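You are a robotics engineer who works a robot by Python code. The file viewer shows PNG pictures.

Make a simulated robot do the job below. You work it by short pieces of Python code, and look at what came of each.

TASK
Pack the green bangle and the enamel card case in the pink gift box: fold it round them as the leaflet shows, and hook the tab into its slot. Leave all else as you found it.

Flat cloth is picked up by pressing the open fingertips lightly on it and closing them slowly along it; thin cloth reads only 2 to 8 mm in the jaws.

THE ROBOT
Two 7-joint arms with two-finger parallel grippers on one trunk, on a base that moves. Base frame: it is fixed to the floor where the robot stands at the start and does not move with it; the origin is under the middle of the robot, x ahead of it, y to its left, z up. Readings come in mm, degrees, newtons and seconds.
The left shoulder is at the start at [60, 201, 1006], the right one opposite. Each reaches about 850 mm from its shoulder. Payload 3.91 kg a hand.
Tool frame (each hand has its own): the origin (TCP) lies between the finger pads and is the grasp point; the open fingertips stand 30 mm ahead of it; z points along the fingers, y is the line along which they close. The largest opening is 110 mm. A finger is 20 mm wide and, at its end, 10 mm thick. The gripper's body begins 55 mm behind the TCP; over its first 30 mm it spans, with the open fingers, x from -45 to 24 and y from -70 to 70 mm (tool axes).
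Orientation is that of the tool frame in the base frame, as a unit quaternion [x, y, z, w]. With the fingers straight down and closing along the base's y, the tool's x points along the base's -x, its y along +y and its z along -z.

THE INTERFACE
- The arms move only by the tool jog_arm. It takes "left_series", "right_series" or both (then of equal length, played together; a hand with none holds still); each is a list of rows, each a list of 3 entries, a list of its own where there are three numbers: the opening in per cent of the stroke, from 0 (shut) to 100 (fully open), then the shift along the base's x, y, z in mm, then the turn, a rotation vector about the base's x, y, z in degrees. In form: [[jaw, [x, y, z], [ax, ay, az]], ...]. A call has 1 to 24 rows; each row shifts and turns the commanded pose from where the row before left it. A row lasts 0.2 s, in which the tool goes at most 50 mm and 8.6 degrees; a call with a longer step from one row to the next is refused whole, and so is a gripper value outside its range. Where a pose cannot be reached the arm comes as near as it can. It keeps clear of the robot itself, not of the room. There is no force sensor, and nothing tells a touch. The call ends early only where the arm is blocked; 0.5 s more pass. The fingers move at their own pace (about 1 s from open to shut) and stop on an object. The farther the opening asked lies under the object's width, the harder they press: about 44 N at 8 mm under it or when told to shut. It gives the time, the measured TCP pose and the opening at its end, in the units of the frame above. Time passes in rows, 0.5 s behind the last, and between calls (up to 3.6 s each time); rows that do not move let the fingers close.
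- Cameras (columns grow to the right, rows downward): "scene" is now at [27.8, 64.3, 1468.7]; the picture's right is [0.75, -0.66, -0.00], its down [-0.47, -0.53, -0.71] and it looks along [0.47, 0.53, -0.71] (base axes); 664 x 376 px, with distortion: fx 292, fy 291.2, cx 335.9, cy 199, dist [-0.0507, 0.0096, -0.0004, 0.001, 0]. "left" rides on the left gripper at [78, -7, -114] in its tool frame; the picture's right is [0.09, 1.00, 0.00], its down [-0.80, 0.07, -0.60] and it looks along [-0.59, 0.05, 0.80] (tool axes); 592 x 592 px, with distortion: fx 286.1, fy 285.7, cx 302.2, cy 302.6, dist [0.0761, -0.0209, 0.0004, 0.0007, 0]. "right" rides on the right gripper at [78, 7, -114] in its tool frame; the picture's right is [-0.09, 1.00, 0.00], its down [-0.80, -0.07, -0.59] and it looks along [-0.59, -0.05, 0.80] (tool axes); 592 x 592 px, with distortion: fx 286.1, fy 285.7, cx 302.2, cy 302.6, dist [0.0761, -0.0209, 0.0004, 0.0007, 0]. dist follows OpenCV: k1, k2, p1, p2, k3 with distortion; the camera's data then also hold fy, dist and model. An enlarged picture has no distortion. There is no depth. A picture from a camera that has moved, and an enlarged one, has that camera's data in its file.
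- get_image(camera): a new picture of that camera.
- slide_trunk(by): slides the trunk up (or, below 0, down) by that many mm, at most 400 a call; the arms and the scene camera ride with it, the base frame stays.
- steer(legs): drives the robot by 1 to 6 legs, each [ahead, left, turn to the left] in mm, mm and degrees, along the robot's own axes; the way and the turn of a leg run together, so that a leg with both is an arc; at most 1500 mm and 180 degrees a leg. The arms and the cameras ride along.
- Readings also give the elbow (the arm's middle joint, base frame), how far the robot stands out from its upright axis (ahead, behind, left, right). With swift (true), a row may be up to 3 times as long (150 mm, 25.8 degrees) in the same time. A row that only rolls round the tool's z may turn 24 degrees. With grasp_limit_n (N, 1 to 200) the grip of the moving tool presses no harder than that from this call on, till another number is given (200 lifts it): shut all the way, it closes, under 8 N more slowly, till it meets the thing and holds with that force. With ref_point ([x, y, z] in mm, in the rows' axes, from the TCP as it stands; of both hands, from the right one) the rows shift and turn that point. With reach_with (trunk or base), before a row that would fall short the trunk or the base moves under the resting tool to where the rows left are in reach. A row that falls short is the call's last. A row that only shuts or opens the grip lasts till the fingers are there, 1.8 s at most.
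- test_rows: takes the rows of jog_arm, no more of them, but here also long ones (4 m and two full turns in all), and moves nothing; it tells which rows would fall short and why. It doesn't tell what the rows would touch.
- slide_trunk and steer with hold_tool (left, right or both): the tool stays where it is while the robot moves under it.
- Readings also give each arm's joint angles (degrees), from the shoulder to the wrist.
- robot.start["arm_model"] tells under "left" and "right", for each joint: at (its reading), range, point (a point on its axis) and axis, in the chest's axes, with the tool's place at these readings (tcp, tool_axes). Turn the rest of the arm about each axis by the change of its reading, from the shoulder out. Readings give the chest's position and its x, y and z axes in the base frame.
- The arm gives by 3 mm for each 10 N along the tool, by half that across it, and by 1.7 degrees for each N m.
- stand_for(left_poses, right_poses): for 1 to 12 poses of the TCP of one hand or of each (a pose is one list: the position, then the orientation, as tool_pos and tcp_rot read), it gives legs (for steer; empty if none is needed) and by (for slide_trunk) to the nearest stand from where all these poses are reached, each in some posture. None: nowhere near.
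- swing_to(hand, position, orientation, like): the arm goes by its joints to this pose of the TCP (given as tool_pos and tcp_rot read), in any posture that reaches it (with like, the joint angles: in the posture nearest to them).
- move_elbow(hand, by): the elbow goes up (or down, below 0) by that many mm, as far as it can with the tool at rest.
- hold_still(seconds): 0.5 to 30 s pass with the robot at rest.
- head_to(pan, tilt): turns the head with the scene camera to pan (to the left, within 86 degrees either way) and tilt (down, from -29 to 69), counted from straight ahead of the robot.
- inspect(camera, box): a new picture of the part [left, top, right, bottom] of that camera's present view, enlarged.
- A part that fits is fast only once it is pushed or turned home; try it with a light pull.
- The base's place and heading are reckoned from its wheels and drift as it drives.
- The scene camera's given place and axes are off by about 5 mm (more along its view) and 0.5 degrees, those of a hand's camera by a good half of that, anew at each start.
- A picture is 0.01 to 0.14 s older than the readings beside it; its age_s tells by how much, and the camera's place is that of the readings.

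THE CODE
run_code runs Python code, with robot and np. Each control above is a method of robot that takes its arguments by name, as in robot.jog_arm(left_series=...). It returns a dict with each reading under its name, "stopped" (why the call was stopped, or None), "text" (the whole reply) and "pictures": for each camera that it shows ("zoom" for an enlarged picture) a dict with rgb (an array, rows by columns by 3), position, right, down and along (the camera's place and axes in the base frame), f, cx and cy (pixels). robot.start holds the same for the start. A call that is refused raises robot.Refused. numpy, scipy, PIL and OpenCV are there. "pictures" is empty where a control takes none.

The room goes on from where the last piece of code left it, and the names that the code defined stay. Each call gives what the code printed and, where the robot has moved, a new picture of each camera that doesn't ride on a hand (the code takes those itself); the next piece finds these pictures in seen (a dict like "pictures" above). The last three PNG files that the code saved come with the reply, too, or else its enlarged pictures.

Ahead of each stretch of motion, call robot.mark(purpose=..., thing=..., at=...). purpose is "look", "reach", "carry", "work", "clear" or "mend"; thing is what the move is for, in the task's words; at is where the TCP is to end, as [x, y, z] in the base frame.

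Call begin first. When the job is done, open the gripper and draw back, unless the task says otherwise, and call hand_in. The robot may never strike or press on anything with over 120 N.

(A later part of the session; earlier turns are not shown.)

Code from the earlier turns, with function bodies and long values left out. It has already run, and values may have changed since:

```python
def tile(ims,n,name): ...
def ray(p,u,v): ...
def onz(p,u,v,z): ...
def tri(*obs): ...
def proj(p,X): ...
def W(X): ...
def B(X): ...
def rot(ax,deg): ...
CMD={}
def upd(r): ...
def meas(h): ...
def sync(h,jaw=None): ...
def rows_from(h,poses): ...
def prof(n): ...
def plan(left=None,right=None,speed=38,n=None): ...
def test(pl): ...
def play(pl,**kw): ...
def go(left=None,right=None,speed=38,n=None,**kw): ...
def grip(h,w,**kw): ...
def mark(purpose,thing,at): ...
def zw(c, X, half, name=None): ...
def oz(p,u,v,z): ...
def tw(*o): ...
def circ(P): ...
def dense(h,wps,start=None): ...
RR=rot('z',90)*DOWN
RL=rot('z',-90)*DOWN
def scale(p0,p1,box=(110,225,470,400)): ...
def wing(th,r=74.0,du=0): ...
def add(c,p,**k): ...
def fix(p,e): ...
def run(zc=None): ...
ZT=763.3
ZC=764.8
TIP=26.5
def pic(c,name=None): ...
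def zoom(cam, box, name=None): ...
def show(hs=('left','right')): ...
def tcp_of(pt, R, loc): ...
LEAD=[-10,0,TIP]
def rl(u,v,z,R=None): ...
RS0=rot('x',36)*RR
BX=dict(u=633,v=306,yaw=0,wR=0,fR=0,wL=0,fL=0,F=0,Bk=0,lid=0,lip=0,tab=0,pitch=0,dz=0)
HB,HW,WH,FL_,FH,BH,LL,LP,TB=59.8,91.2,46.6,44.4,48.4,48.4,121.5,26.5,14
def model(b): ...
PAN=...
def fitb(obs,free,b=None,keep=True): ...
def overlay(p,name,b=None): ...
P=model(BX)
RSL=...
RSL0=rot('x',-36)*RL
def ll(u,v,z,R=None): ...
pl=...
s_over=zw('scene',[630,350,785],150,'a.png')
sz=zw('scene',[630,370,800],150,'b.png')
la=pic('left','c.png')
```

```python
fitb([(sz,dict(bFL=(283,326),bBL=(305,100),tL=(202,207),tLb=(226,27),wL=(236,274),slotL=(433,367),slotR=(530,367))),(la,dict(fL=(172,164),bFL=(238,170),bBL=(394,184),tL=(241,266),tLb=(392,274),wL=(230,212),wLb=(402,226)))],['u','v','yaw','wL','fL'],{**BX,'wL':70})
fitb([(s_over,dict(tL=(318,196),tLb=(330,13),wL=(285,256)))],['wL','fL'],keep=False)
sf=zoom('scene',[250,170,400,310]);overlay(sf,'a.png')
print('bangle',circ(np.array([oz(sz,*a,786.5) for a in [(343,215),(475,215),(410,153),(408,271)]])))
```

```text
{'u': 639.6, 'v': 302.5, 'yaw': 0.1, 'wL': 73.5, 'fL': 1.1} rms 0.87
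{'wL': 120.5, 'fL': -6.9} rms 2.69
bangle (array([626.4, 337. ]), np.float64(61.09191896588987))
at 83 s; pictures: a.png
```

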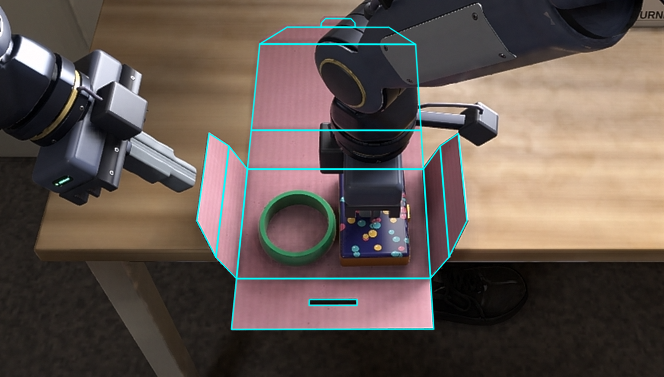

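```python
def flap(side,th,ph,tilt,d=44.4,off=0,lift=0):
    s=1 if side=='L' else -1; a=np.radians(th);c=np.radians(th+ph)
    R=rot('z',BX['yaw'])*(rot('x',-tilt)*RL if s>0 else rot('x',tilt)*RR)
    X=np.array([BX['u'],BX['v'],ZC])+rot('z',BX['yaw']).apply([0,s*(HW+WH*np.cos(a)+d*np.cos(c)),WH*np.sin(a)+d*np.sin(c)+lift])
    return (tcp_of(X,R,[off,0,TIP])+[1.2,0.9,-1.2],R,0)
mark('work','left side flap of the pink gift box',flap('L',106,21,28)[0])
go(left=[flap('L',73.5,0,36,lift=2),flap('L',92,11,36),flap('L',106,22,28)],speed=13)
sz=zw('scene',[630,350,800],130,'a.png');la=pic('left','b.png')
```

```text
left tcp [639.7 366.4 869. ] tip [639.8 353.8 845.7] err [-1.  -0.5  2.2] rerr [-0.3 -0.2  0.2] w 0.1 q [ 17.   33.7  28.4 114.8 -12.9  34.1 -72.1]
at 85 s; pictures: scene, a.png, b.png
```

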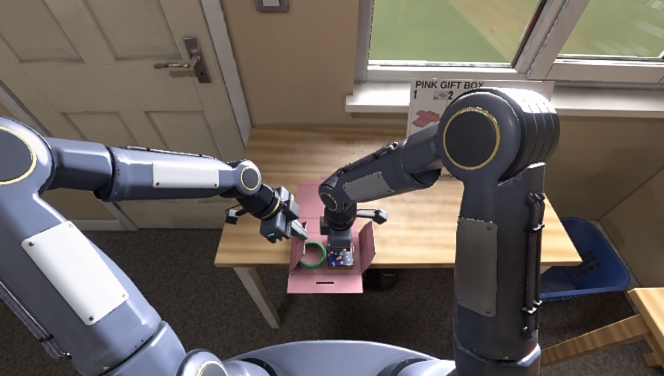

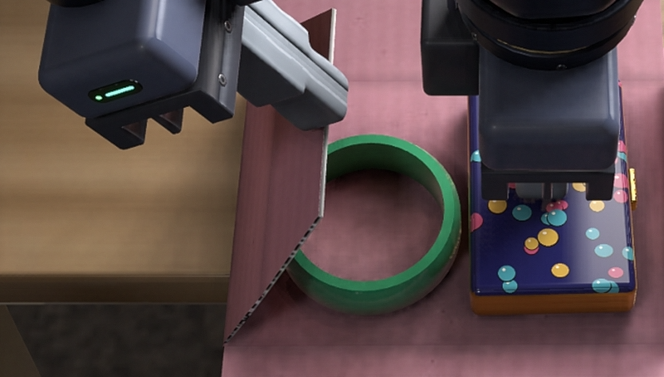

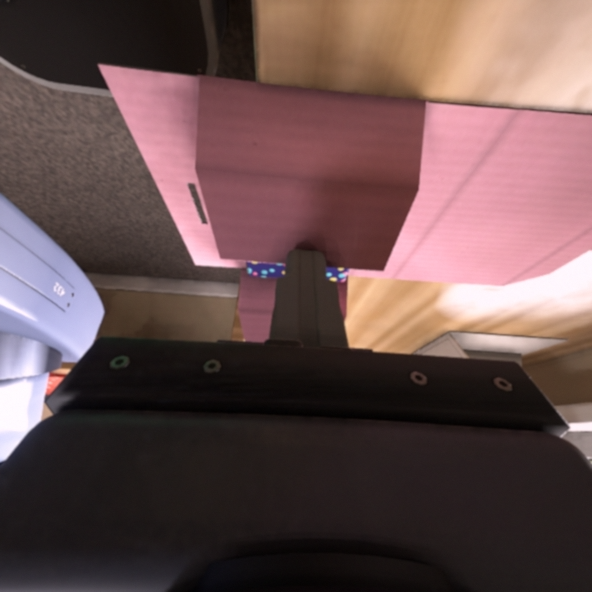

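```python
b1=fitb([(sz,dict(bFL=(224,343),tL=(320,216),tLb=(332,9))),(la,dict(fL=(99,64),bFL=(199,76),bBL=(426,101),tL=(221,259),tLb=(384,270),wL=(196,170),wLb=(418,189)))],['u','v','yaw','wL','fL'],{**BX,'wL':100,'fL':10},keep=False)
print(model(b1)['tL'])
```

```text
{'u': 639.2, 'v': 302.4, 'yaw': 0.2, 'wL': 114.3, 'fL': 7.8} rms 0.68
[593.6 350.7 844.9]
at 85 s; pictures: none, as the robot has not moved
```

```python
RH=rot('x',20)*RR
hold=(tcp_of([641,258.5,781.5],RH,[10,0,TIP]),RH,0)
mark('work','left side flap of the pink gift box',flap('L',113,32,0)[0])
go(left=[flap('L',114,10,16),flap('L',114,18,5),flap('L',113,32,0)],right=[hold],n=9)
sz=zw('scene',[630,350,800],130,'a.png');la=pic('left','b.png')
```

```text
left tcp [639.4 337.  860.7] tip [639.5 336.8 834.2] err [-1.3 -3.1  2.2] rerr [-0.4 -0.1  0.1] w 0.1 q [-16.8  38.3   9.8 108.2 -33.2  47.6 -39.2]
right tcp [642.  257.7 815.4] tip [642.  266.7 790.5] err [ 1.  -1.2  5.6] rerr [-0.1 -0.   0.1] w 0.0 q [ -6.2  43.6  12.6 111.8 -20.1  26.6 -56.7]
at 88 s; pictures: scene, a.png, b.png
```

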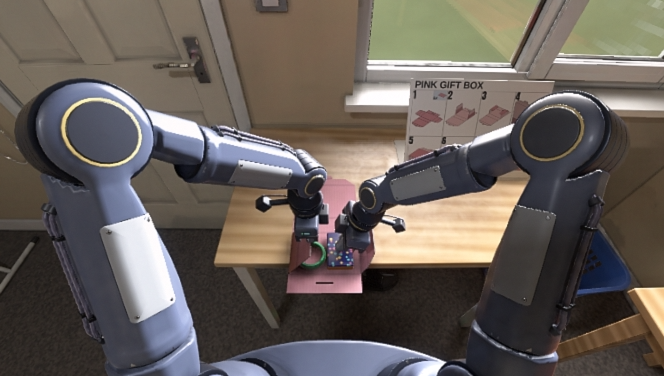

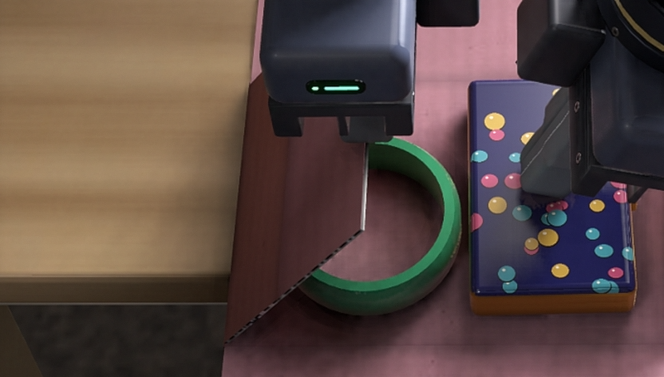

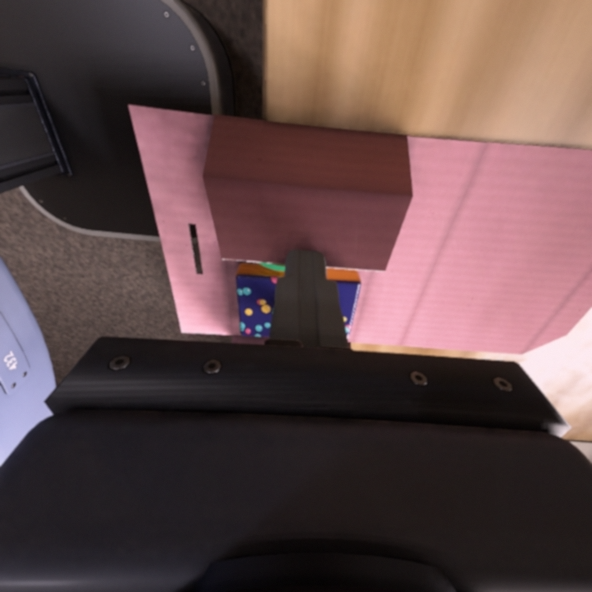

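```python
b1=fitb([(sz,dict(bFL=(224,343),tL=(361,230))),(la,dict(fL=(129,105),bFL=(214,115),bBL=(407,136),tL=(221,260),tLb=(386,270),wL=(204,177),wLb=(412,197)))],['u','v','yaw','wL','fL'],{**BX,'wL':110,'fL':30},keep=False)
print(model(b1)['tL'])
```

```text
{'u': 639.2, 'v': 301.4, 'yaw': -0.1, 'wL': 122.8, 'fL': 12.8} rms 0.58
[593.8 335.7 835.1]
at 88 s; pictures: none, as the robot has not moved
```

```python
BX.update(u=639.2,v=301.4,yaw=0)
def fpt(side,dv,z,tilt,off=0,u=None):
    s=1 if side=='L' else -1
    R=rot('z',BX['yaw'])*(rot('x',-tilt)*RL if s>0 else rot('x',tilt)*RR)
    X=np.array([BX['u'],BX['v'],ZC])+rot('z',BX['yaw']).apply([0,s*(HW+dv),z])
    return (tcp_of(X,R,[off,0,TIP])+[1.2,0.9,-1.2],R,0)
mark('work','left side flap of the pink gift box',fpt('L',-57,50,-8)[0])
pl=plan(left=[fpt('L',-54,62,0),fpt('L',-56,56,-3),fpt('L',-57,50,-8)],right=[([641,243,850],RH,0),([640,222,896],rot('x',24)*RR,0),flap('R',80,0,36,lift=16),flap('R',70,0,36,lift=5)],n=11)
print(np.array([np.r_[a[0],b[0]] for a,b in zip(pl['left'],pl['right'])]))
play(pl)
sz=zw('scene',[630,310,800],150,'a.png');la=pic('left','b.png')
```

```text
[[640.6 339.9 855.9 641.  255.9 817.8]
 [640.4 339.5 852.  641.  250.1 832.7]
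 [640.4 338.5 849.5 641.  242.9 850.2]
 [640.4 337.2 847.6 640.7 235.8 871.4]
 [640.4 336.1 846.  640.2 228.1 890.9]
 [640.4 335.3 844.5 640.  218.6 895.9]
 [640.4 334.5 843.1 640.2 206.  895.1]
 [640.4 333.8 841.8 640.3 191.8 893.2]
 [640.4 333.3 840.7 640.4 177.8 889.9]
 [640.4 332.9 840.1 640.4 168.4 880.6]
 [640.4 332.8 839.8 640.4 164.4 875.6]]
left tcp [639.9 330.6 842.8] tip [639.7 334.2 816.6] err [-0.5 -2.2  3. ] rerr [-0.1  0.3  0.1] w 0.1 q [-23.2  44.    5.9 105.4 -37.4  51.7 -32.9]
right tcp [638.2 163.  876.6] tip [638.2 178.6 855.2] err [-2.2 -1.4  1. ] rerr [ 0.1  0.1 -0. ] w 0.0 q [ 29.1  32.1  31.9 114.6  -0.5  37.7 -90.9]
at 90 s; pictures: scene, a.png, b.png
```

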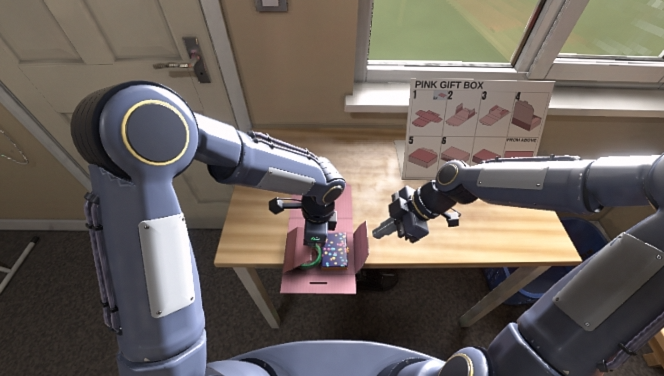

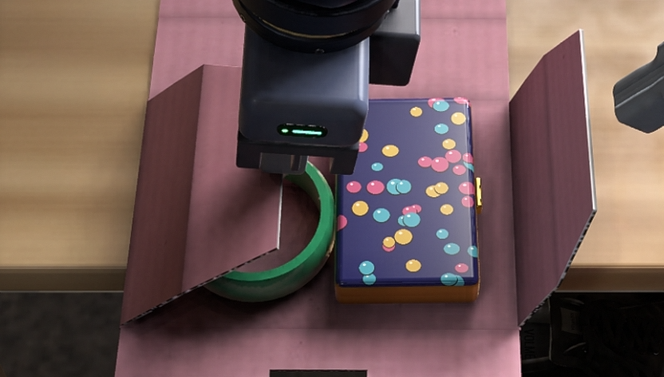

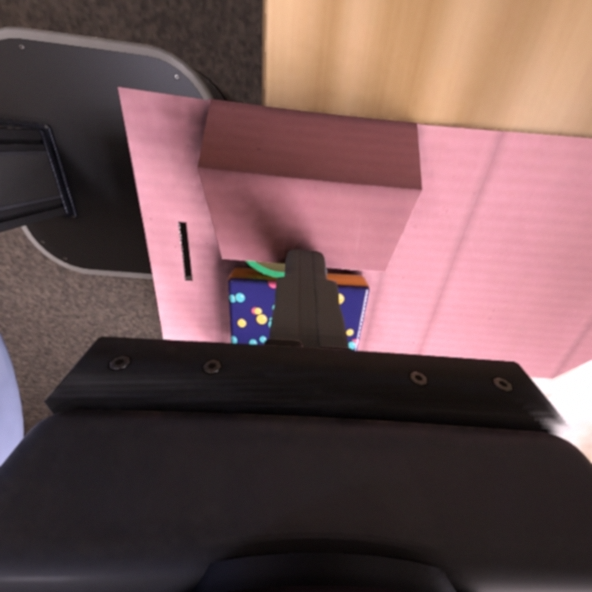

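```python
b1=fitb([(sz,dict(bFL=(121,327),bBL=(148,101),tL=(278,249),wL=(182,292),wLb=(203,65),bFR=(520,329),bBR=(510,102),tR=(595,210),tRb=(582,29))),(la,dict(fL=(118,87),bFL=(211,100),bBL=(417,124),tL=(221,260),tLb=(386,270),wL=(198,166),wLb=(421,189)))],['u','v','yaw','wL','fL','wR'],{**BX,'wL':110,'fL':30})
print(model(b1)['tL'])
```

```text
{'u': 638.8, 'v': 316.0, 'yaw': -0.2, 'wL': 131.9, 'fL': 28.5, 'wR': 73.4} rms 0.90
[593.5 334.5 814.4]
at 90 s; pictures: none, as the robot has not moved
```

```python
def chord(side,ang,L,tilt): a=np.radians(ang); return fpt(side,L*np.cos(a),L*np.sin(a),tilt)
RH=rot('x',12)*RR
hold=lambda z:(tcp_of([641,257,z],RH,[10,0,TIP]),RH,0)
mark('mend','left side flap of the pink gift box',chord('L',108,88.5,-4)[0])
pl=plan(left=[chord('L',135,88.3,-7),chord('L',122,88.5,-5),chord('L',108,88.5,-4)],right=[([640,166,893],rot('x',34)*RR,0),([640,222,897],rot('x',20)*RR,0),hold(845),hold(792)],n=11)
pl['right']+=[hold(785),hold(781.5)];pl['left']+=[pl['left'][-1]]*2
print(np.array([np.r_[a[0],b[0],b[0]+b[1].apply([10,0,TIP])] for a,b in zip(pl['left'],pl['right'])]))
play(pl)
sz=zw('scene',[630,330,800],150,'a.png');la=pic('left','b.png')
```

```text
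[[640.3 334.4 842.3 640.1 164.9 886.9 640.1 171.9 859.4]
 [640.2 337.5 846.7 640.  168.5 894.  640.  174.2 866.3]
 [640.1 341.6 851.4 640.  182.1 895.8 640.  185.9 867.7]
 [640.1 346.1 855.7 640.  201.7 896.7 640.  203.5 868.4]
 [640.1 351.  859.8 640.  220.9 897.  640.  220.7 868.7]
 [640.2 356.2 863.4 640.4 241.7 891.4 640.4 239.8 863.1]
 [640.2 361.6 866.6 640.9 259.5 878.1 640.9 255.8 850. ]
 [640.2 367.1 869.4 641.  261.3 863.1 641.  257.  835.1]
 [640.2 372.9 872.  641.  261.3 843.6 641.  257.  815.6]
 [640.2 377.1 873.6 641.  261.3 827.4 641.  257.  799.4]
 [640.2 378.9 874.2 641.  261.3 820.  641.  257.  792. ]
 [640.2 378.9 874.2 641.  261.3 813.  641.  257.  785. ]
 [640.2 378.9 874.2 641.  261.3 809.5 641.  257.  781.5]]
left tcp [638.9 377.1 877.6] tip [638.9 379.  851.2] err [-1.3 -1.8  3.4] rerr [-0.1  0.1 -0.3] w 0.1 q [-15.6  34.2   7.8 109.5 -34.5  51.7 -42.5]
right tcp [640.2 260.1 815. ] tip [640.2 265.8 789.1] err [-0.8 -1.1  5.5] rerr [ 0.4  0.1 -0.1] w 0.0 q [-12.6  44.7  10.2 109.7 -27.9  32.1 -45.5]
at 93 s; pictures: scene, a.png, b.png
```

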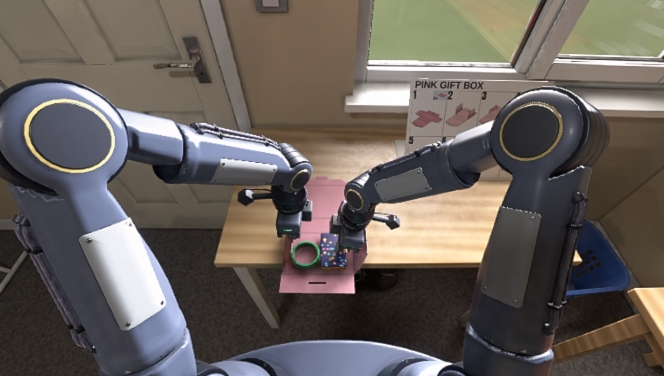

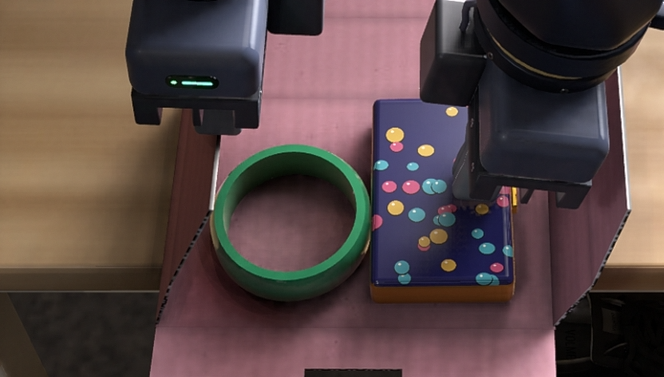

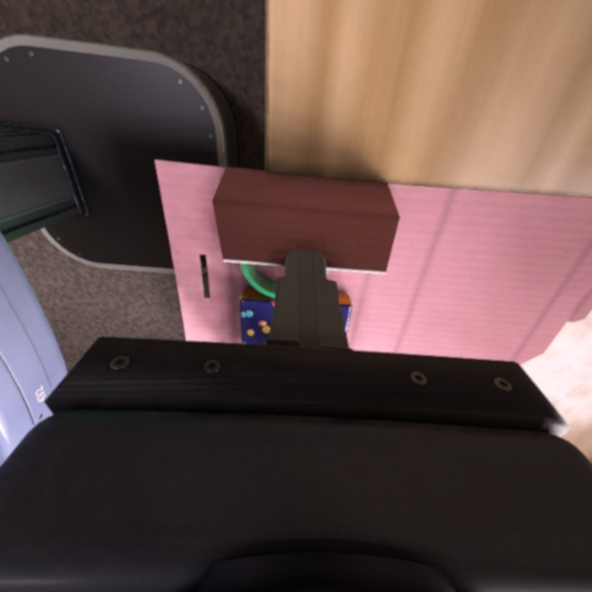

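```python
b1=fitb([(sz,dict(bFL=(156,327),tL=(211,210),bFR=(556,329),tR=(630,210))),(la,dict(fL=(154,159),bFL=(225,168),bBL=(387,183),tL=(222,261),tLb=(386,271),wL=(213,200),wLb=(399,216)))],['u','v','yaw','wL','fL','wR'],{**BX,'wL':100,'fL':20})
print(model(b1)['tL'])
```

```text
{'u': 638.7, 'v': 319.1, 'yaw': -0.5, 'wL': 105.5, 'fL': 11.5, 'wR': 73.6} rms 0.60
[593.8 378.1 849.3]
at 93 s; pictures: none, as the robot has not moved
```

```python
mark('work','left side flap of the pink gift box',fpt('L',-48,45,-4)[0])
go(left=[fpt('L',-36,77,-5),fpt('L',-44,62,-5),fpt('L',-46.5,45,-4)],n=8)
sz=zw('scene',[630,330,800],150,'a.png');la=pic('left','b.png')
```

```text
left tcp [639.2 361.9 836.9] tip [639.1 363.6 810.5] err [-1.1 -0.9  1.9] rerr [-0.3  0.2  0.1] w 0.1 q [-17.   40.5   6.1 109.7 -37.4  46.1 -38.2]
at 96 s; pictures: scene, a.png, b.png
```

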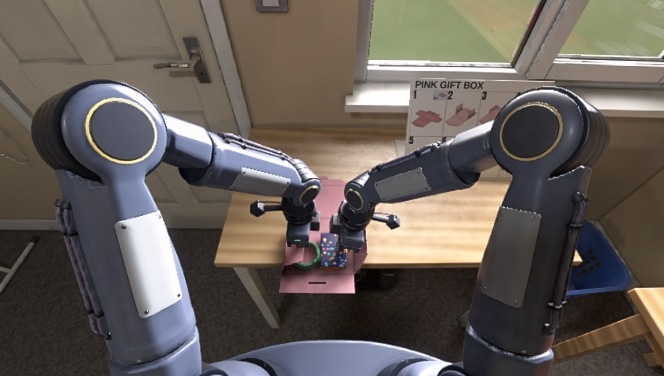

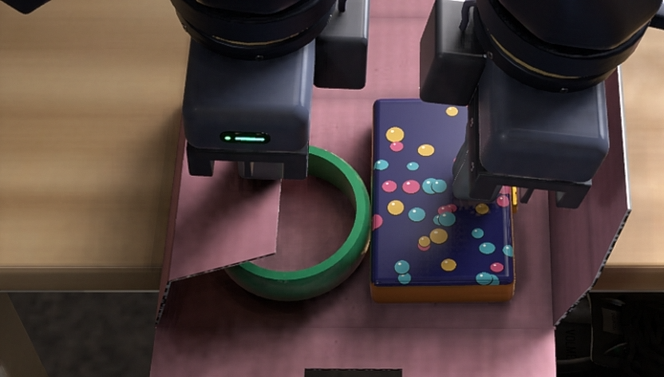

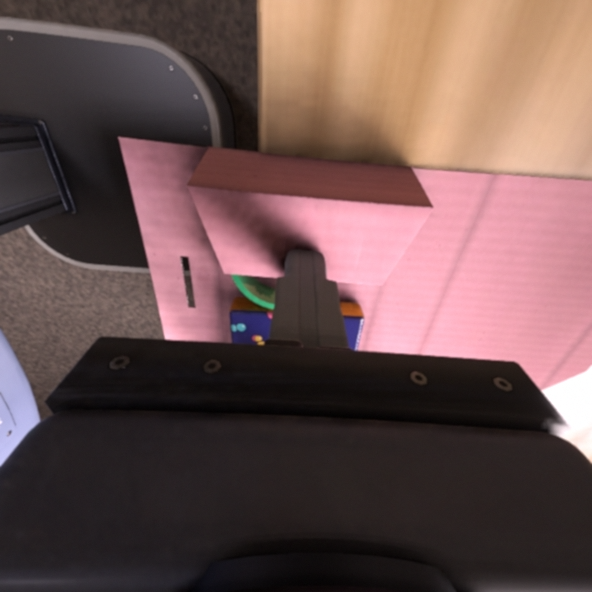

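```python
b1=fitb([(sz,dict(bFL=(156,327),tL=(275,252),wL=(169,282),bFR=(556,329))),(la,dict(fL=(118,137),bFL=(210,148),bBL=(411,167),tL=(224,273),tLb=(382,284),wL=(188,184),wLb=(432,208)))],['u','v','yaw','wL','fL'],{**BX,'wL':100,'fL':80})
print(model(b1)['tL'])
```

```text
{'u': 639.1, 'v': 319.0, 'yaw': -0.7, 'wL': 104.4, 'fL': 76.3} rms 0.66
[594.1 354.8 809.4]
at 96 s; pictures: none, as the robot has not moved
```

```python
go(left=[fpt('L',-39,38.5,-2),fpt('L',-31,32,0)],n=5)
sz=zw('scene',[630,330,800],150,'a.png');la=pic('left','b.png')
```

```text
left tcp [640.8 376.8 827.1] tip [640.8 376.7 800.6] err [-0.2 -3.3  5. ] rerr [-0.4 -0.  -0.2] w 0.1 q [-11.5  39.4   7.  111.8 -36.8  41.1 -43. ]
at 98 s; pictures: scene, a.png, b.png
```

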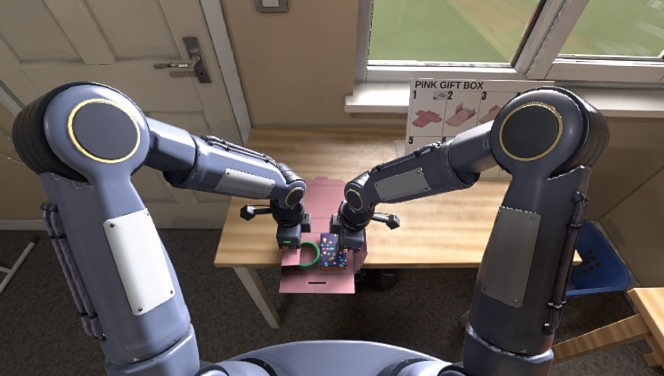

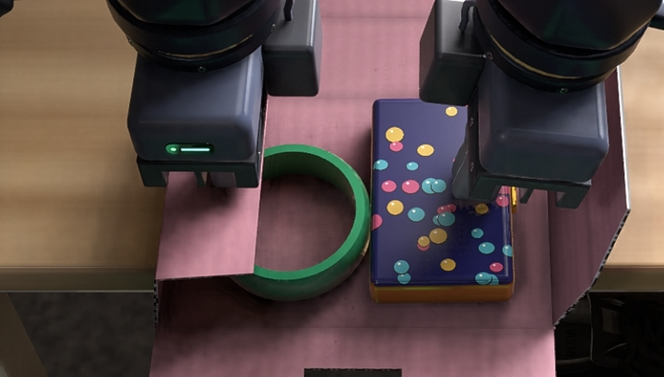

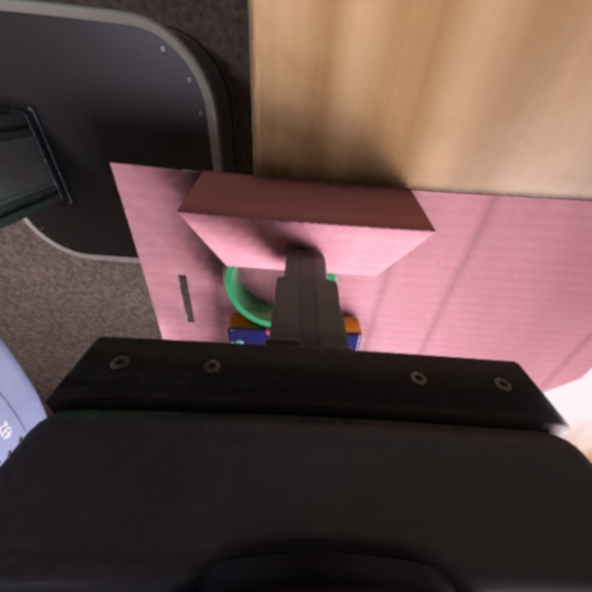

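```python
b1=fitb([(sz,dict(bFL=(156,327),tL=(253,273),wL=(155,279),bFR=(556,329))),(la,dict(fL=(110,162),bFL=(202,171),bBL=(411,190),tL=(226,266),tLb=(376,276),wL=(179,211),wLb=(435,231)))],['u','v','yaw','wL','fL'],{**BX,'wL':100,'fL':110})
print(model(b1)['tL'])
```

```text
{'u': 639.1, 'v': 320.3, 'yaw': -0.7, 'wL': 97.5, 'fL': 112.2} rms 0.59
[594.3 367.4 789. ]
at 98 s; pictures: none, as the robot has not moved
```

```python
mark('work','left side flap of the pink gift box',fpt('L',-26,34,5)[0])
go(left=[fpt('L',-27,35,2),fpt('L',-25.5,33.5,5)],n=3)
mark('reach','right side flap of the pink gift box',chord('R',72,96,30)[0])
go(right=[([641,254,850],RH,0),([640,240,897],rot('x',18)*RR,0),([639,192,893],rot('x',28)*RR,0),chord('R',70,96,30)],speed=30)
mark('work','right side flap of the pink gift box',chord('R',108,86,-2)[0])
go(right=[chord('R',77,92.3,30),chord('R',92,90.5,24),chord('R',103,88.8,10),chord('R',107,86,-2)],speed=24)
sz=zw('scene',[630,310,800],150,'a.png');ra=pic('right','b.png')
```

```text
left tcp [640.6 387.6 829.3] tip [640.5 385.1 802.9] err [-0.6 -1.6  5.8] rerr [-0.3  0.  -0.3] w 0.1 q [ -5.2  37.5   9.8 113.1 -33.9  38.4 -49.2]
right tcp [637.1 183.8 878. ] tip [637.3 197.1 855.1] err [-1.6 -0.1  1.2] rerr [ 0.3 -0.  -0.1] w 0.0 q [ 19.6  31.1  27.6 115.4  -6.3  35.6 -80.1]
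right tcp [637.2 255.  873.6] tip [637.1 254.3 847.1] err [-2.3 -1.   1.3] rerr [ 0.4  0.2 -0. ] w 0.0 q [-24.8  39.8   6.  104.5 -29.4  51.3 -38. ]
at 102 s; pictures: scene, a.png, b.png
```

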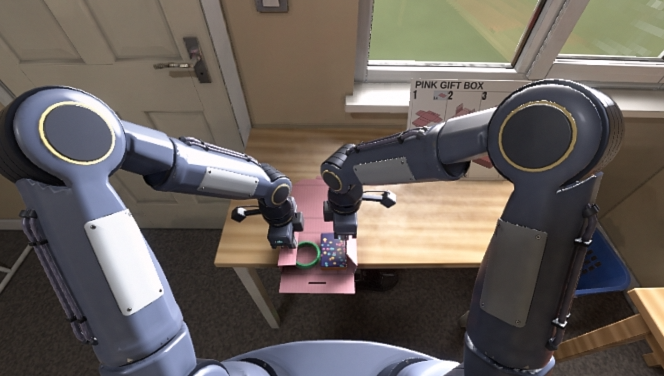

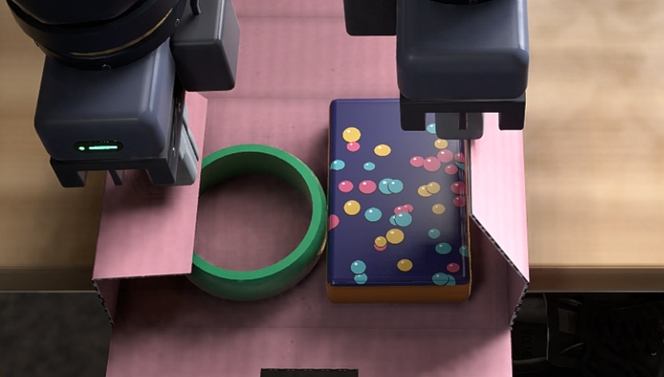

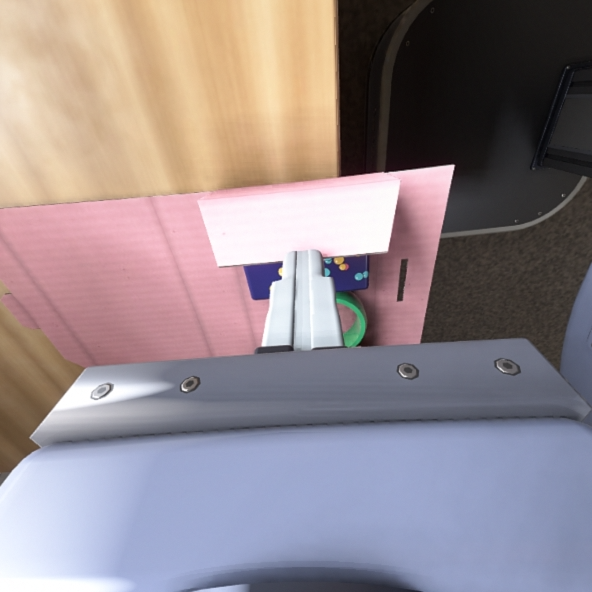

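```python
b1=fitb([(sz,dict(bFL=(113,327),tL=(191,273),wL=(93,279),bFR=(511,329),tR=(472,214),wR=(529,281))),(ra,dict(fR=(454,164),tR=(389,252),tRb=(218,267),wR=(400,180),wRb=(198,200)))],['u','v','yaw','wL','fL','wR','fR'],{**BX,'wR':90,'fR':30})
print(model(b1)['tR'])
```

```text
{'u': 638.8, 'v': 320.2, 'yaw': -0.4, 'wL': 87.5, 'fL': 120.6, 'wR': 84.6, 'fR': 41.0} rms 0.54
[592.8 250.8 847.3]
at 102 s; pictures: none, as the robot has not moved
```

```python
mark('work','right side flap of the pink gift box',fpt('R',-34,31,0)[0])
go(right=[fpt('R',-43,65,-4),fpt('R',-47,47,-4),fpt('R',-42,38,-2),fpt('R',-34,31,0)],n=9)
sz=zw('scene',[630,310,800],150,'a.png');ra=pic('right','b.png')
```

```text
right tcp [637.5 264.3 822.6] tip [637.4 264.2 796.1] err [-2.   0.4  1.5] rerr [-0.2  0.1 -0.2] w 0.0 q [-24.1  46.4   4.4 105.8 -32.2  42.3 -35.4]
at 105 s; pictures: scene, a.png, b.png
```

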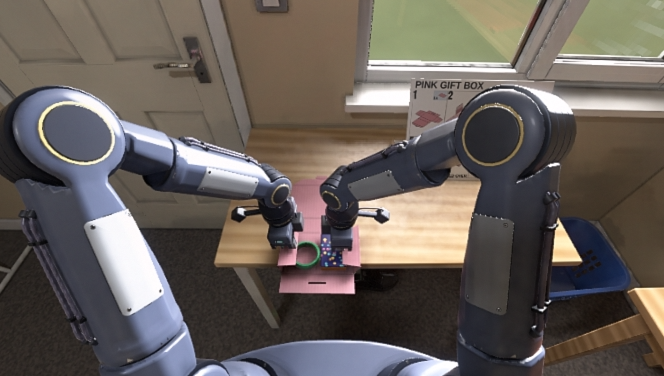

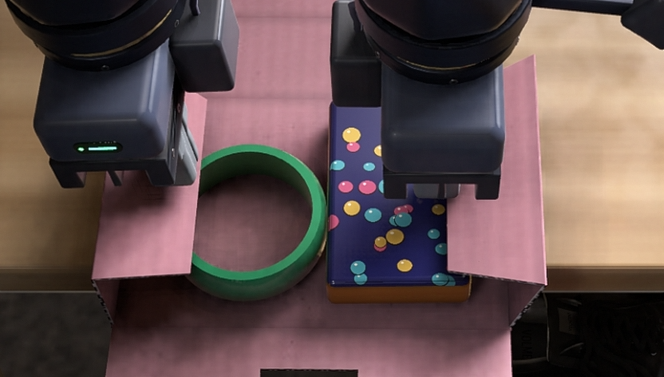

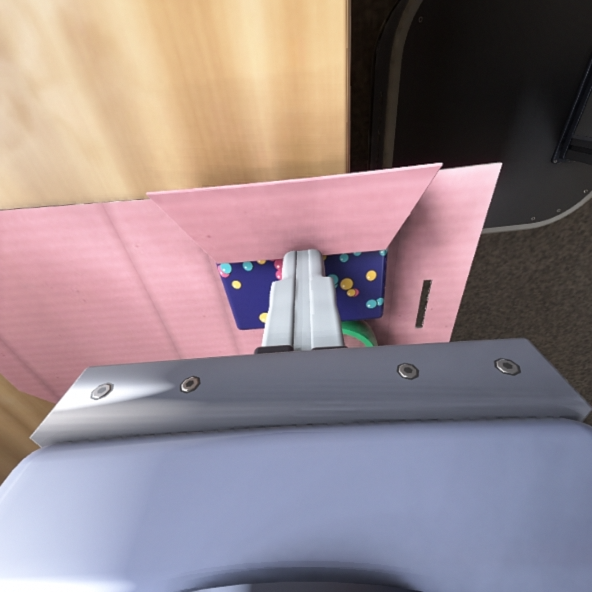

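```python
b1=fitb([(sz,dict(bFL=(113,327),bFR=(511,329),tR=(447,271),wR=(547,284),wRb=(534,55))),(ra,dict(fR=(501,162),tR=(386,250),tRb=(216,264),wR=(442,163),wRb=(146,193)))],['u','v','yaw','wR','fR'],{**BX,'wR':85,'fR':120})
print(model(b1)['tR'])
```

```text
{'u': 639.2, 'v': 320.8, 'yaw': -0.4, 'wR': 74.4, 'fR': 124.6} rms 0.47
[593.3 259.3 795.2]
at 105 s; pictures: none, as the robot has not moved
```

```python
from scipy.spatial import cKDTree
def boxpts(x,y,z,h=3.0):
    g=[np.linspace(a,b,max(2,int(abs(b-a)/h)+1)) for a,b in (x,y,z)]
    G=np.stack(np.meshgrid(*g,indexing='ij'),-1);m=np.ones(G.shape[:3],bool);m[1:-1,1:-1,1:-1]=False;return G[m]
def cyl(r,z0,z1,h=6):
    a=np.linspace(0,2*np.pi,int(2*np.pi*r/h),endpoint=False);return np.array([[r*np.cos(t),r*np.sin(t),z] for t in a for z in np.arange(z0,z1,h)])
BODY=np.vstack([boxpts((-24,24),(-70,70),(-100,-55),5),boxpts((-45,-24),(-20,20),(-115,-70),5),cyl(42,-205,-100),cyl(55,-260,-170,8),boxpts((60,98),(-25,25),(-135,-98),5),boxpts((40,70),(-12,12),(-160,-125),5)])
def fingers(w,which=(-1,1)):
    out=[]
    for s in which:
        for z0,z1,t,xx in ((TIP-22,TIP,10,10),(TIP-38,TIP-22,14.5,11),(TIP-56,TIP-38,17,12),(-55,TIP-56,18,14)):
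            p=boxpts((-xx,xx),(w/2,w/2+t),(z0,z1),2.0);p[:,1]*=s;out.append(p)
    return np.vstack(out)
def hand(pose,part='all',w=None):
    p,R,j=pose;j=j if w is None else w
    Q={'all':lambda:np.vstack([fingers(j),BODY]),'f':lambda:fingers(j),'b':lambda:BODY,'f+':lambda:fingers(j,(1,)),'f-':lambda:fingers(j,(-1,))}[part]()
    return np.array(p)+R.apply(Q)
PN=['base','wR','fR','wL','fL','F','slot','Bk','lid','lip','tab']
def pdist(X,poly):
    poly=np.array(poly);n=np.cross(poly[1]-poly[0],poly[-1]-poly[0]);n/=np.linalg.norm(n);d=(X-poly[0])@n;ins=np.ones(len(X),bool);e=np.full(len(X),1e9)
    for a,b in zip(poly,np.roll(poly,-1,0)):
        ins&=(np.cross(b-a,X-a)@n>=0);t=np.clip((X-a)@(b-a)/((b-a)@(b-a)),0,1);e=np.minimum(e,np.linalg.norm(X-a-t[:,None]*(b-a),axis=1))
    return np.where(ins,abs(d),e)
def clear(X,b=None,lim=25):
    P=model(b or BX);o={}
    for nm,pn in zip(PN,PAN):
        if nm!='slot': o[nm]=pdist(X,[P[k] for k in pn]).min()
    q=np.maximum(np.maximum([608,-380,733]-X,X-[1150,590,ZT]),0);o['table']=np.linalg.norm(q,axis=1).min()
    q=np.maximum(np.maximum([625,-360,660]-X,X-[1150,570,735]),0);o['apron']=np.linalg.norm(q,axis=1).min()
    return {k:round(float(v),1) for k,v in o.items() if v<lim}
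def hh(a,b): return round(float(cKDTree(hand(a)).query(hand(b))[0].min()),1)
def pushed(X,key,b=None,rng=np.arange(0,150,1.0)):
    # largest angle of the panel at which it still touches the points
    pn=PAN[PN.index(key)];best=None
    for a in rng:
        P=model({**(b or BX),key:a});d=pdist(X,[P[k] for k in pn])
        if d.min()<1.2: best=(float(a),np.round(X[d.argmin()]).tolist())
    return best
print('bangle',circ(np.array([oz(sz,*a,786.5) for a in [(313,215),(247,153),(247,271),(200,172)]])),'case',[oz(sz,*a,786.3) for a in [(329,282),(470,283)]])
def RP(tilt,pitch):
    R=rot('x',tilt)*RR*rot('x',pitch)
    return R if R.apply([0,0,1])[0]>=0 else rot('x',tilt)*RR*rot('x',-pitch)
fw=[rl(543,222,752,RP(40,0)),rl(543,243,752,RP(40,0)),rl(543,248,770,RP(40,5)),rl(550,254,788,RP(40,14)),rl(560,268,799,RP(40,22)),rl(569,285,803,RP(38,25))]
Lh=([628,343,787],RL,0)
b0={**BX,'wL':88,'fL':80,'wR':74,'fR':83}
for w in fw:
    X=hand(w,'f');print(pushed(X,'F'),clear(hand(w),{**b0,'F':-90}),hh(w,Lh))
plR=plan(right=[([640,262,865],RR,0),([600,215,870],RP(18,0),0),rl(548,200,800,RP(38,0)),rl(543,205,758,RP(40,0))]+fw,speed=30);test(plR)
```

```text
bangle (array([627.1, 351.7]), np.float64(61.1365264829358)) case [array([591.5, 312.7, 786.3]), array([591. , 249.1, 786.3])]
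None {} 120.3
(15.0, [558.0, 230.0, 769.0]) {'base': 21.6, 'wR': 19.6, 'fR': 20.9, 'F': 21.6} 101.2
(51.0, [555.0, 230.0, 793.0]) {'wR': 22.7, 'fR': 23.7} 96.1
(66.0, [558.0, 238.0, 809.0]) {'base': 22.7, 'wR': 20.5, 'fR': 22.2, 'F': 22.7} 84.5
(77.0, [569.0, 266.0, 802.0]) {'wR': 20.6, 'fR': 20.3} 66.7
(90.0, [578.0, 267.0, 794.0]) {'fR': 19.0} 50.5
every row is in reach
at 105 s; pictures: scene
```

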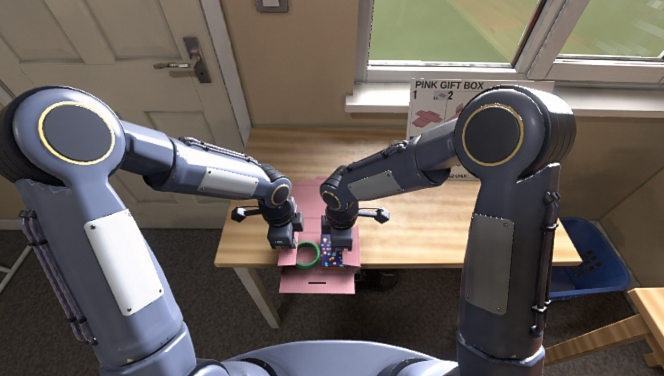

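```python
mark('reach','front wall of the pink gift box',fw[0][0])
pl=plan(right=[([640,262,868],RR,0),([600,215,872],RP(18,0),0),rl(548,200,800,RP(38,0)),rl(543,207,758,RP(40,0)),fw[0]],
        left=[([640,380,850],rot('x',-3)*RL,0),([637,372,866],RL,0),([632,346,862],RL,0),([631,343.5,825],RL,0),([631,343.5,797],RL,0)],speed=24)
pl['left']+=[([631,343.5,790],RL,0),([631,343.5,785],RL,0)];pl['right']+=[pl['right'][-1]]*2
print(len(pl['left']),[hh(a,b) for a,b in zip(pl['left'],pl['right'])][:8])
play(pl)
sz=zw('scene',[610,310,790],160,'a.png');la=pic('left','b.png');ra=pic('right','c.png')
```

```text
17 [28.8, 25.8, 24.3, 37.1, 54.4, 66.6, 72.2, 85.0]
left tcp [630.3 343.4 792.9] tip [630.3 343.2 766.4] err [-0.7 -0.1  7.9] rerr [-0.3  0.  -0.2] w 0.1 q [-16.7  46.7   5.  111.3 -39.7  36.2 -34.4]
right tcp [540.7 197.2 766.6] tip [540.5 214.3 746.3] err [-2.3 -0.1  0.7] rerr [-0.   0.4  0.1] w 0.0 q [ 34.6  49.4  27.6 132.  -10.8   7.9 -94. ]
at 108 s; pictures: scene, a.png, b.png, c.png
```

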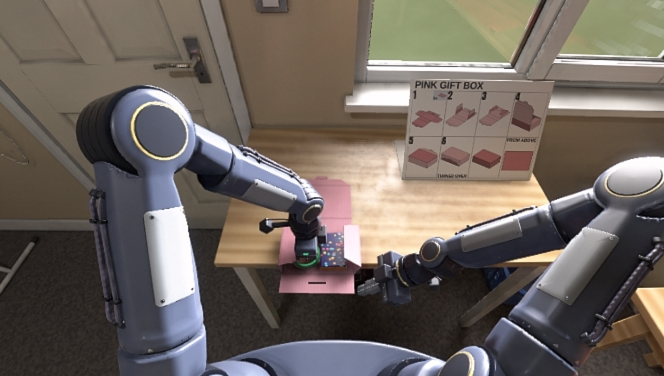

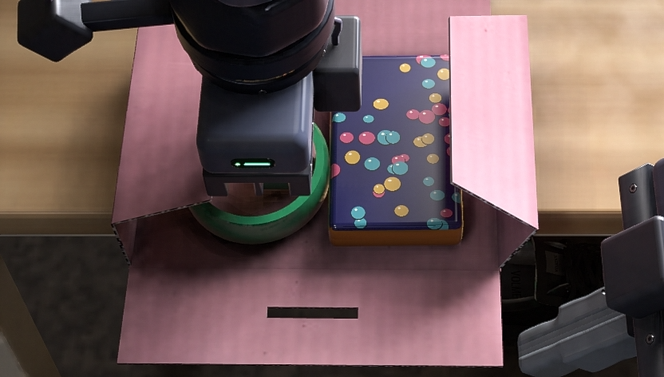

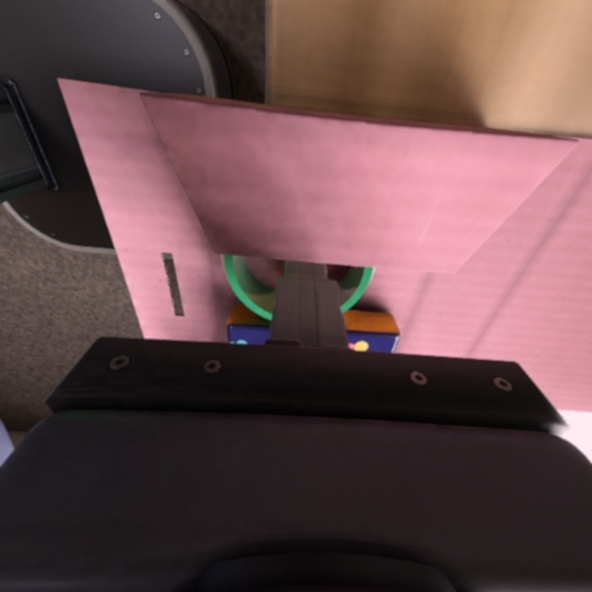

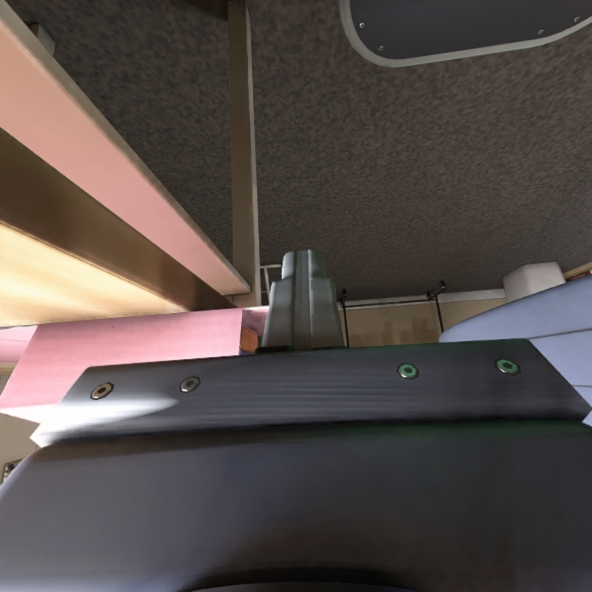

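```python
b1=fitb([(sz,dict(bFL=(130,267),bFR=(500,269),fL=(117,362),fR=(503,365),tR=(451,182),tRb=(450,16),wR=(538,228),wRb=(527,15),wL=(112,223),tL=(215,203))),(la,dict(fL=(57,78),wL=(140,94),wLb=(578,141),tL=(215,253),tLb=(455,272)))],['u','v','yaw','wR','fR','wL','fL'],{**BX,'wR':75,'fR':80,'wL':88,'fL':80})
```

```text
{'u': 639.9, 'v': 320.0, 'yaw': -0.6, 'wR': 72.1, 'fR': 82.7, 'wL': 89.0, 'fL': 96.3} rms 0.64
at 108 s; pictures: none, as the robot has not moved
```

```python
z1=zw('left',[631,362,805],30,'a.png');z2=zw('scene',[600,372,800],45,'b.png')
print(model(BX)['tL'],clear(hand((meas('left')[0],meas('left')[1],0))))
overlay(la,'c.png')
```

```text
[595.  368.3 807.3] {'base': 1.6, 'fL': 12.4, 'table': 3.1}
at 108 s; pictures: a.png, b.png, c.png
```

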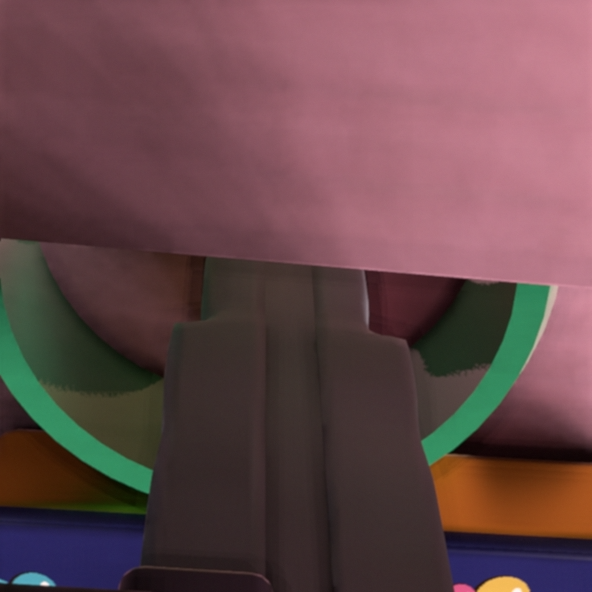

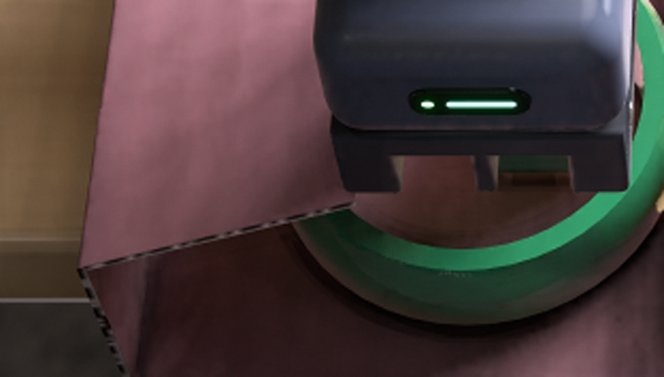

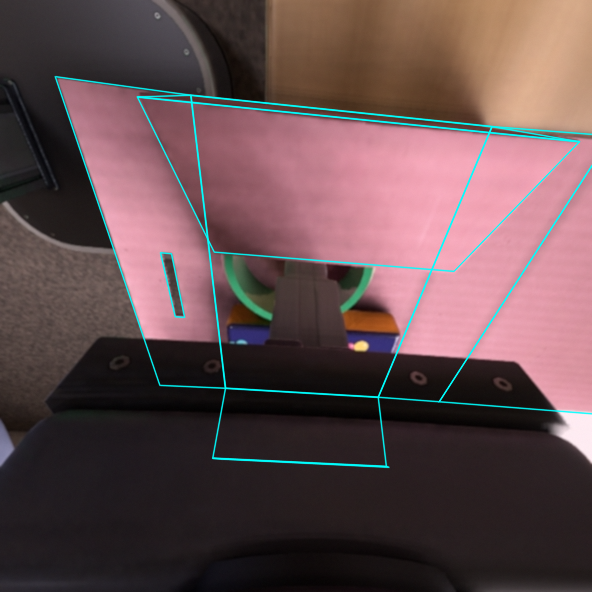

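```python
fw[-1]=rl(571.5,290,805,RP(38,25))
mark('work','front wall of the pink gift box',fw[-1][0])
go(right=fw[1:],speed=15)
sz=zw('scene',[600,320,790],140,'a.png');la=pic('left','b.png');ra=pic('right','c.png')
```

```text
right tcp [555.5 264.9 818.4] tip [566.5 279.7 799.3] err [-4.8 -2.4  0.6] rerr [-0.2  0.7  0.1] w 0.0 q [  9.   47.1  26.4 144.8   8.9 -36.2 -89.2]
at 112 s; pictures: scene, a.png, b.png, c.png
```

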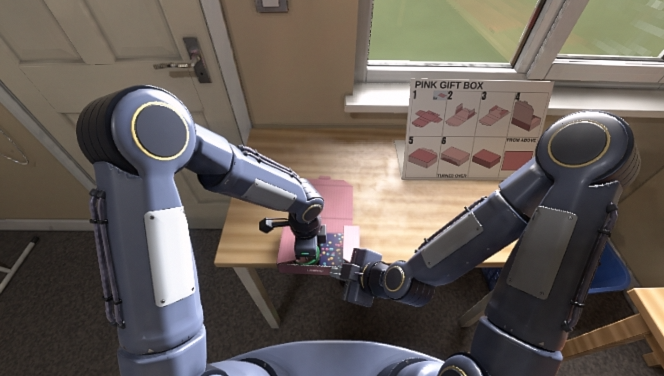

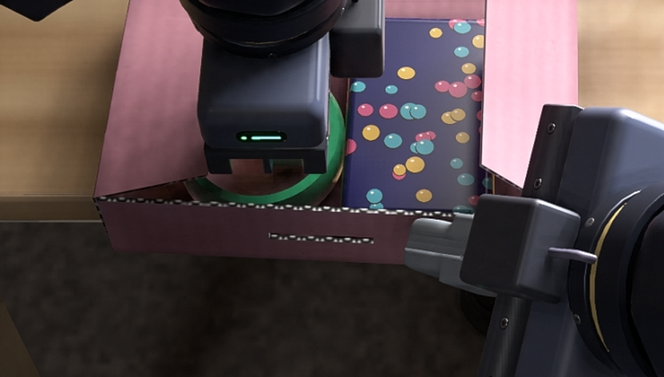

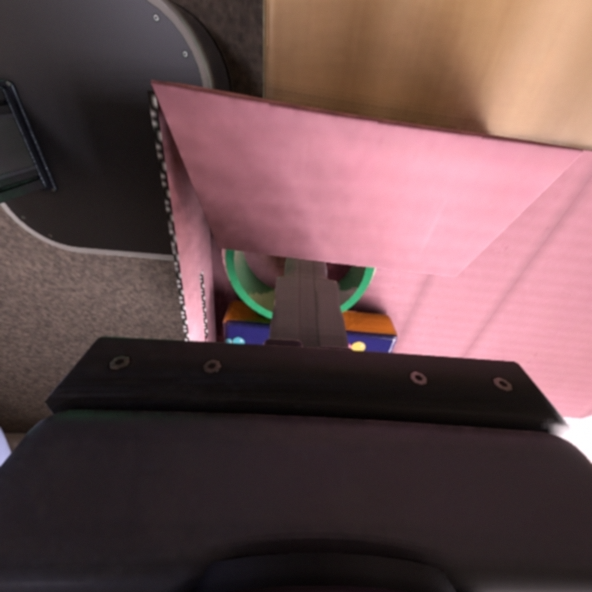

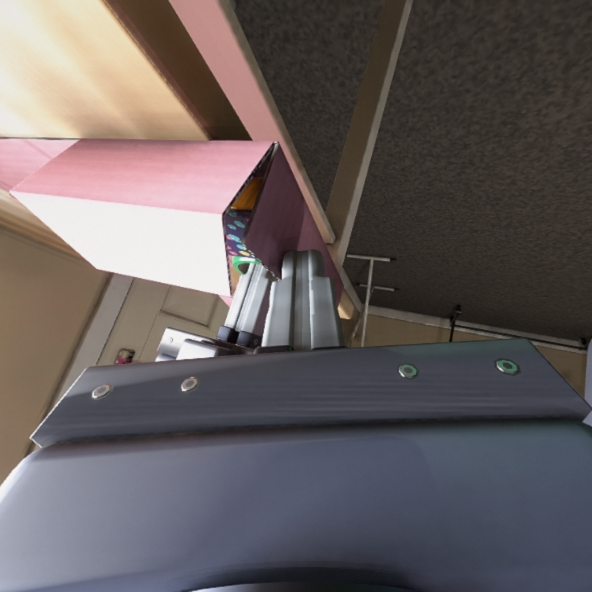

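```python
b1=fitb([(sz,dict(bFL=(112,250),fL=(96,200),slotL=(270,241),slotR=(374,244),tR=(483,166))),(la,dict(wL=(151,81),wLb=(584,150),tL=(221,248),tLb=(455,276))),(ra,dict(bFR=(276,143),bBR=(80,140),wR=(223,213),wRb=(10,192),tR=(230,295),tRb=(98,269),fR=(246,243)))],['u','v','yaw','wR','fR','wL','fL','F'],{**BX,'F':88})
mark('work','front wall of the pink gift box',CMD['right'][0])
r=robot.hold_still(seconds=12);upd(r);show()
sz=zw('scene',[600,320,790],140,'a.png');overlay(sz,'b.png')
```

```text
{'u': 639.6, 'v': 320.9, 'yaw': -3.2, 'wR': 71.3, 'fR': 83.2, 'wL': 88.6, 'fL': 95.2, 'F': 87.0} rms 0.86
left tcp [632.3 342.9 792.7] tip [632.4 343.  766.2] err [ 1.3 -0.6  7.7] rerr [ 0.1 -0.2  0.2] w 0.1 q [-17.   46.7   4.6 111.2 -39.9  36.1 -34.1]
right tcp [557.1 265.5 819.6] tip [568.1 280.3 800.6] err [-3.2 -1.8  1.8] rerr [-0.   0.5  0. ] w 0.0 q [  8.9  47.3  26.5 144.8   8.8 -36.5 -89.2]
at 124 s; pictures: scene, a.png, b.png
```

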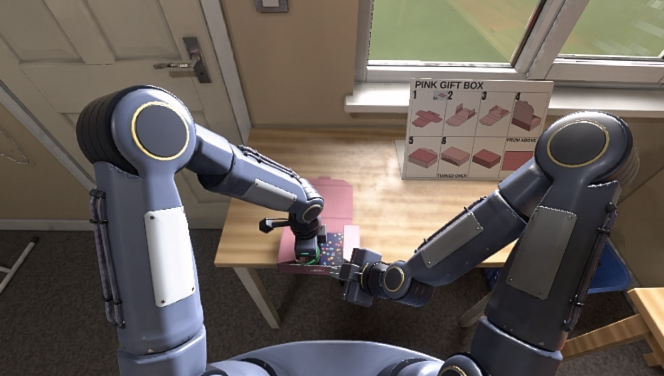

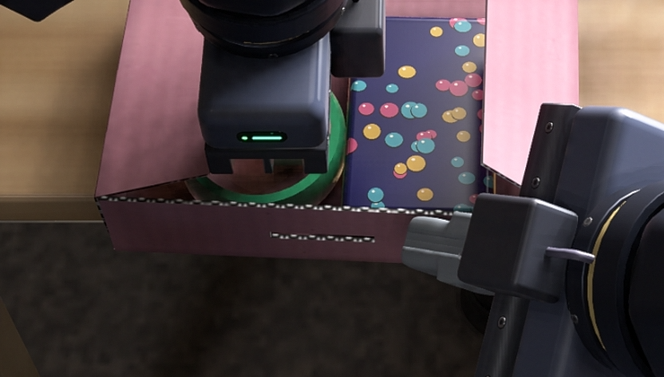

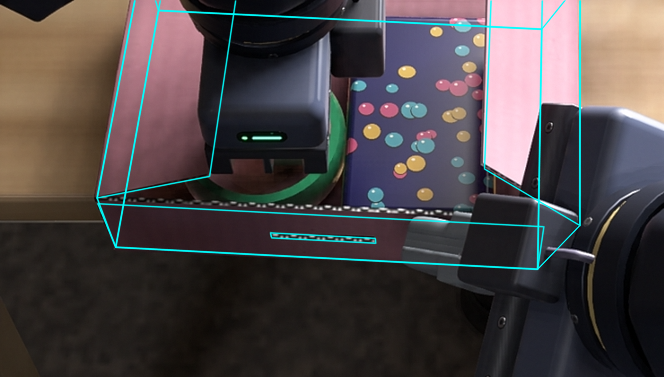

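```python
mark('clear','front wall of the pink gift box',rl(548,290,832,RP(22,0))[0])
pl=plan(right=[rl(550,288,806,RP(36,18)),rl(535,288,816,RP(30,8)),rl(546,292,832,RP(22,0))],speed=24)
print([hh(w,CMD['left']) for w in pl['right']])
play(pl)
sz=zw('scene',[600,320,790],140,'a.png');la=pic('left','b.png');ra=pic('right','c.png')
```

```text
[45.4, 45.8, 45.4, 44.5, 43.1, 40.5, 33.6, 28.8, 27.2]
right tcp [544.2 273.3 853.7] tip [544.  283.3 829.1] err [-1.8  0.5  0.9] rerr [0.1 0.4 0.1] w 0.0 q [-34.6  31.5 -10.7 128.8  21.7  21.  -85. ]
at 126 s; pictures: scene, a.png, b.png, c.png
```

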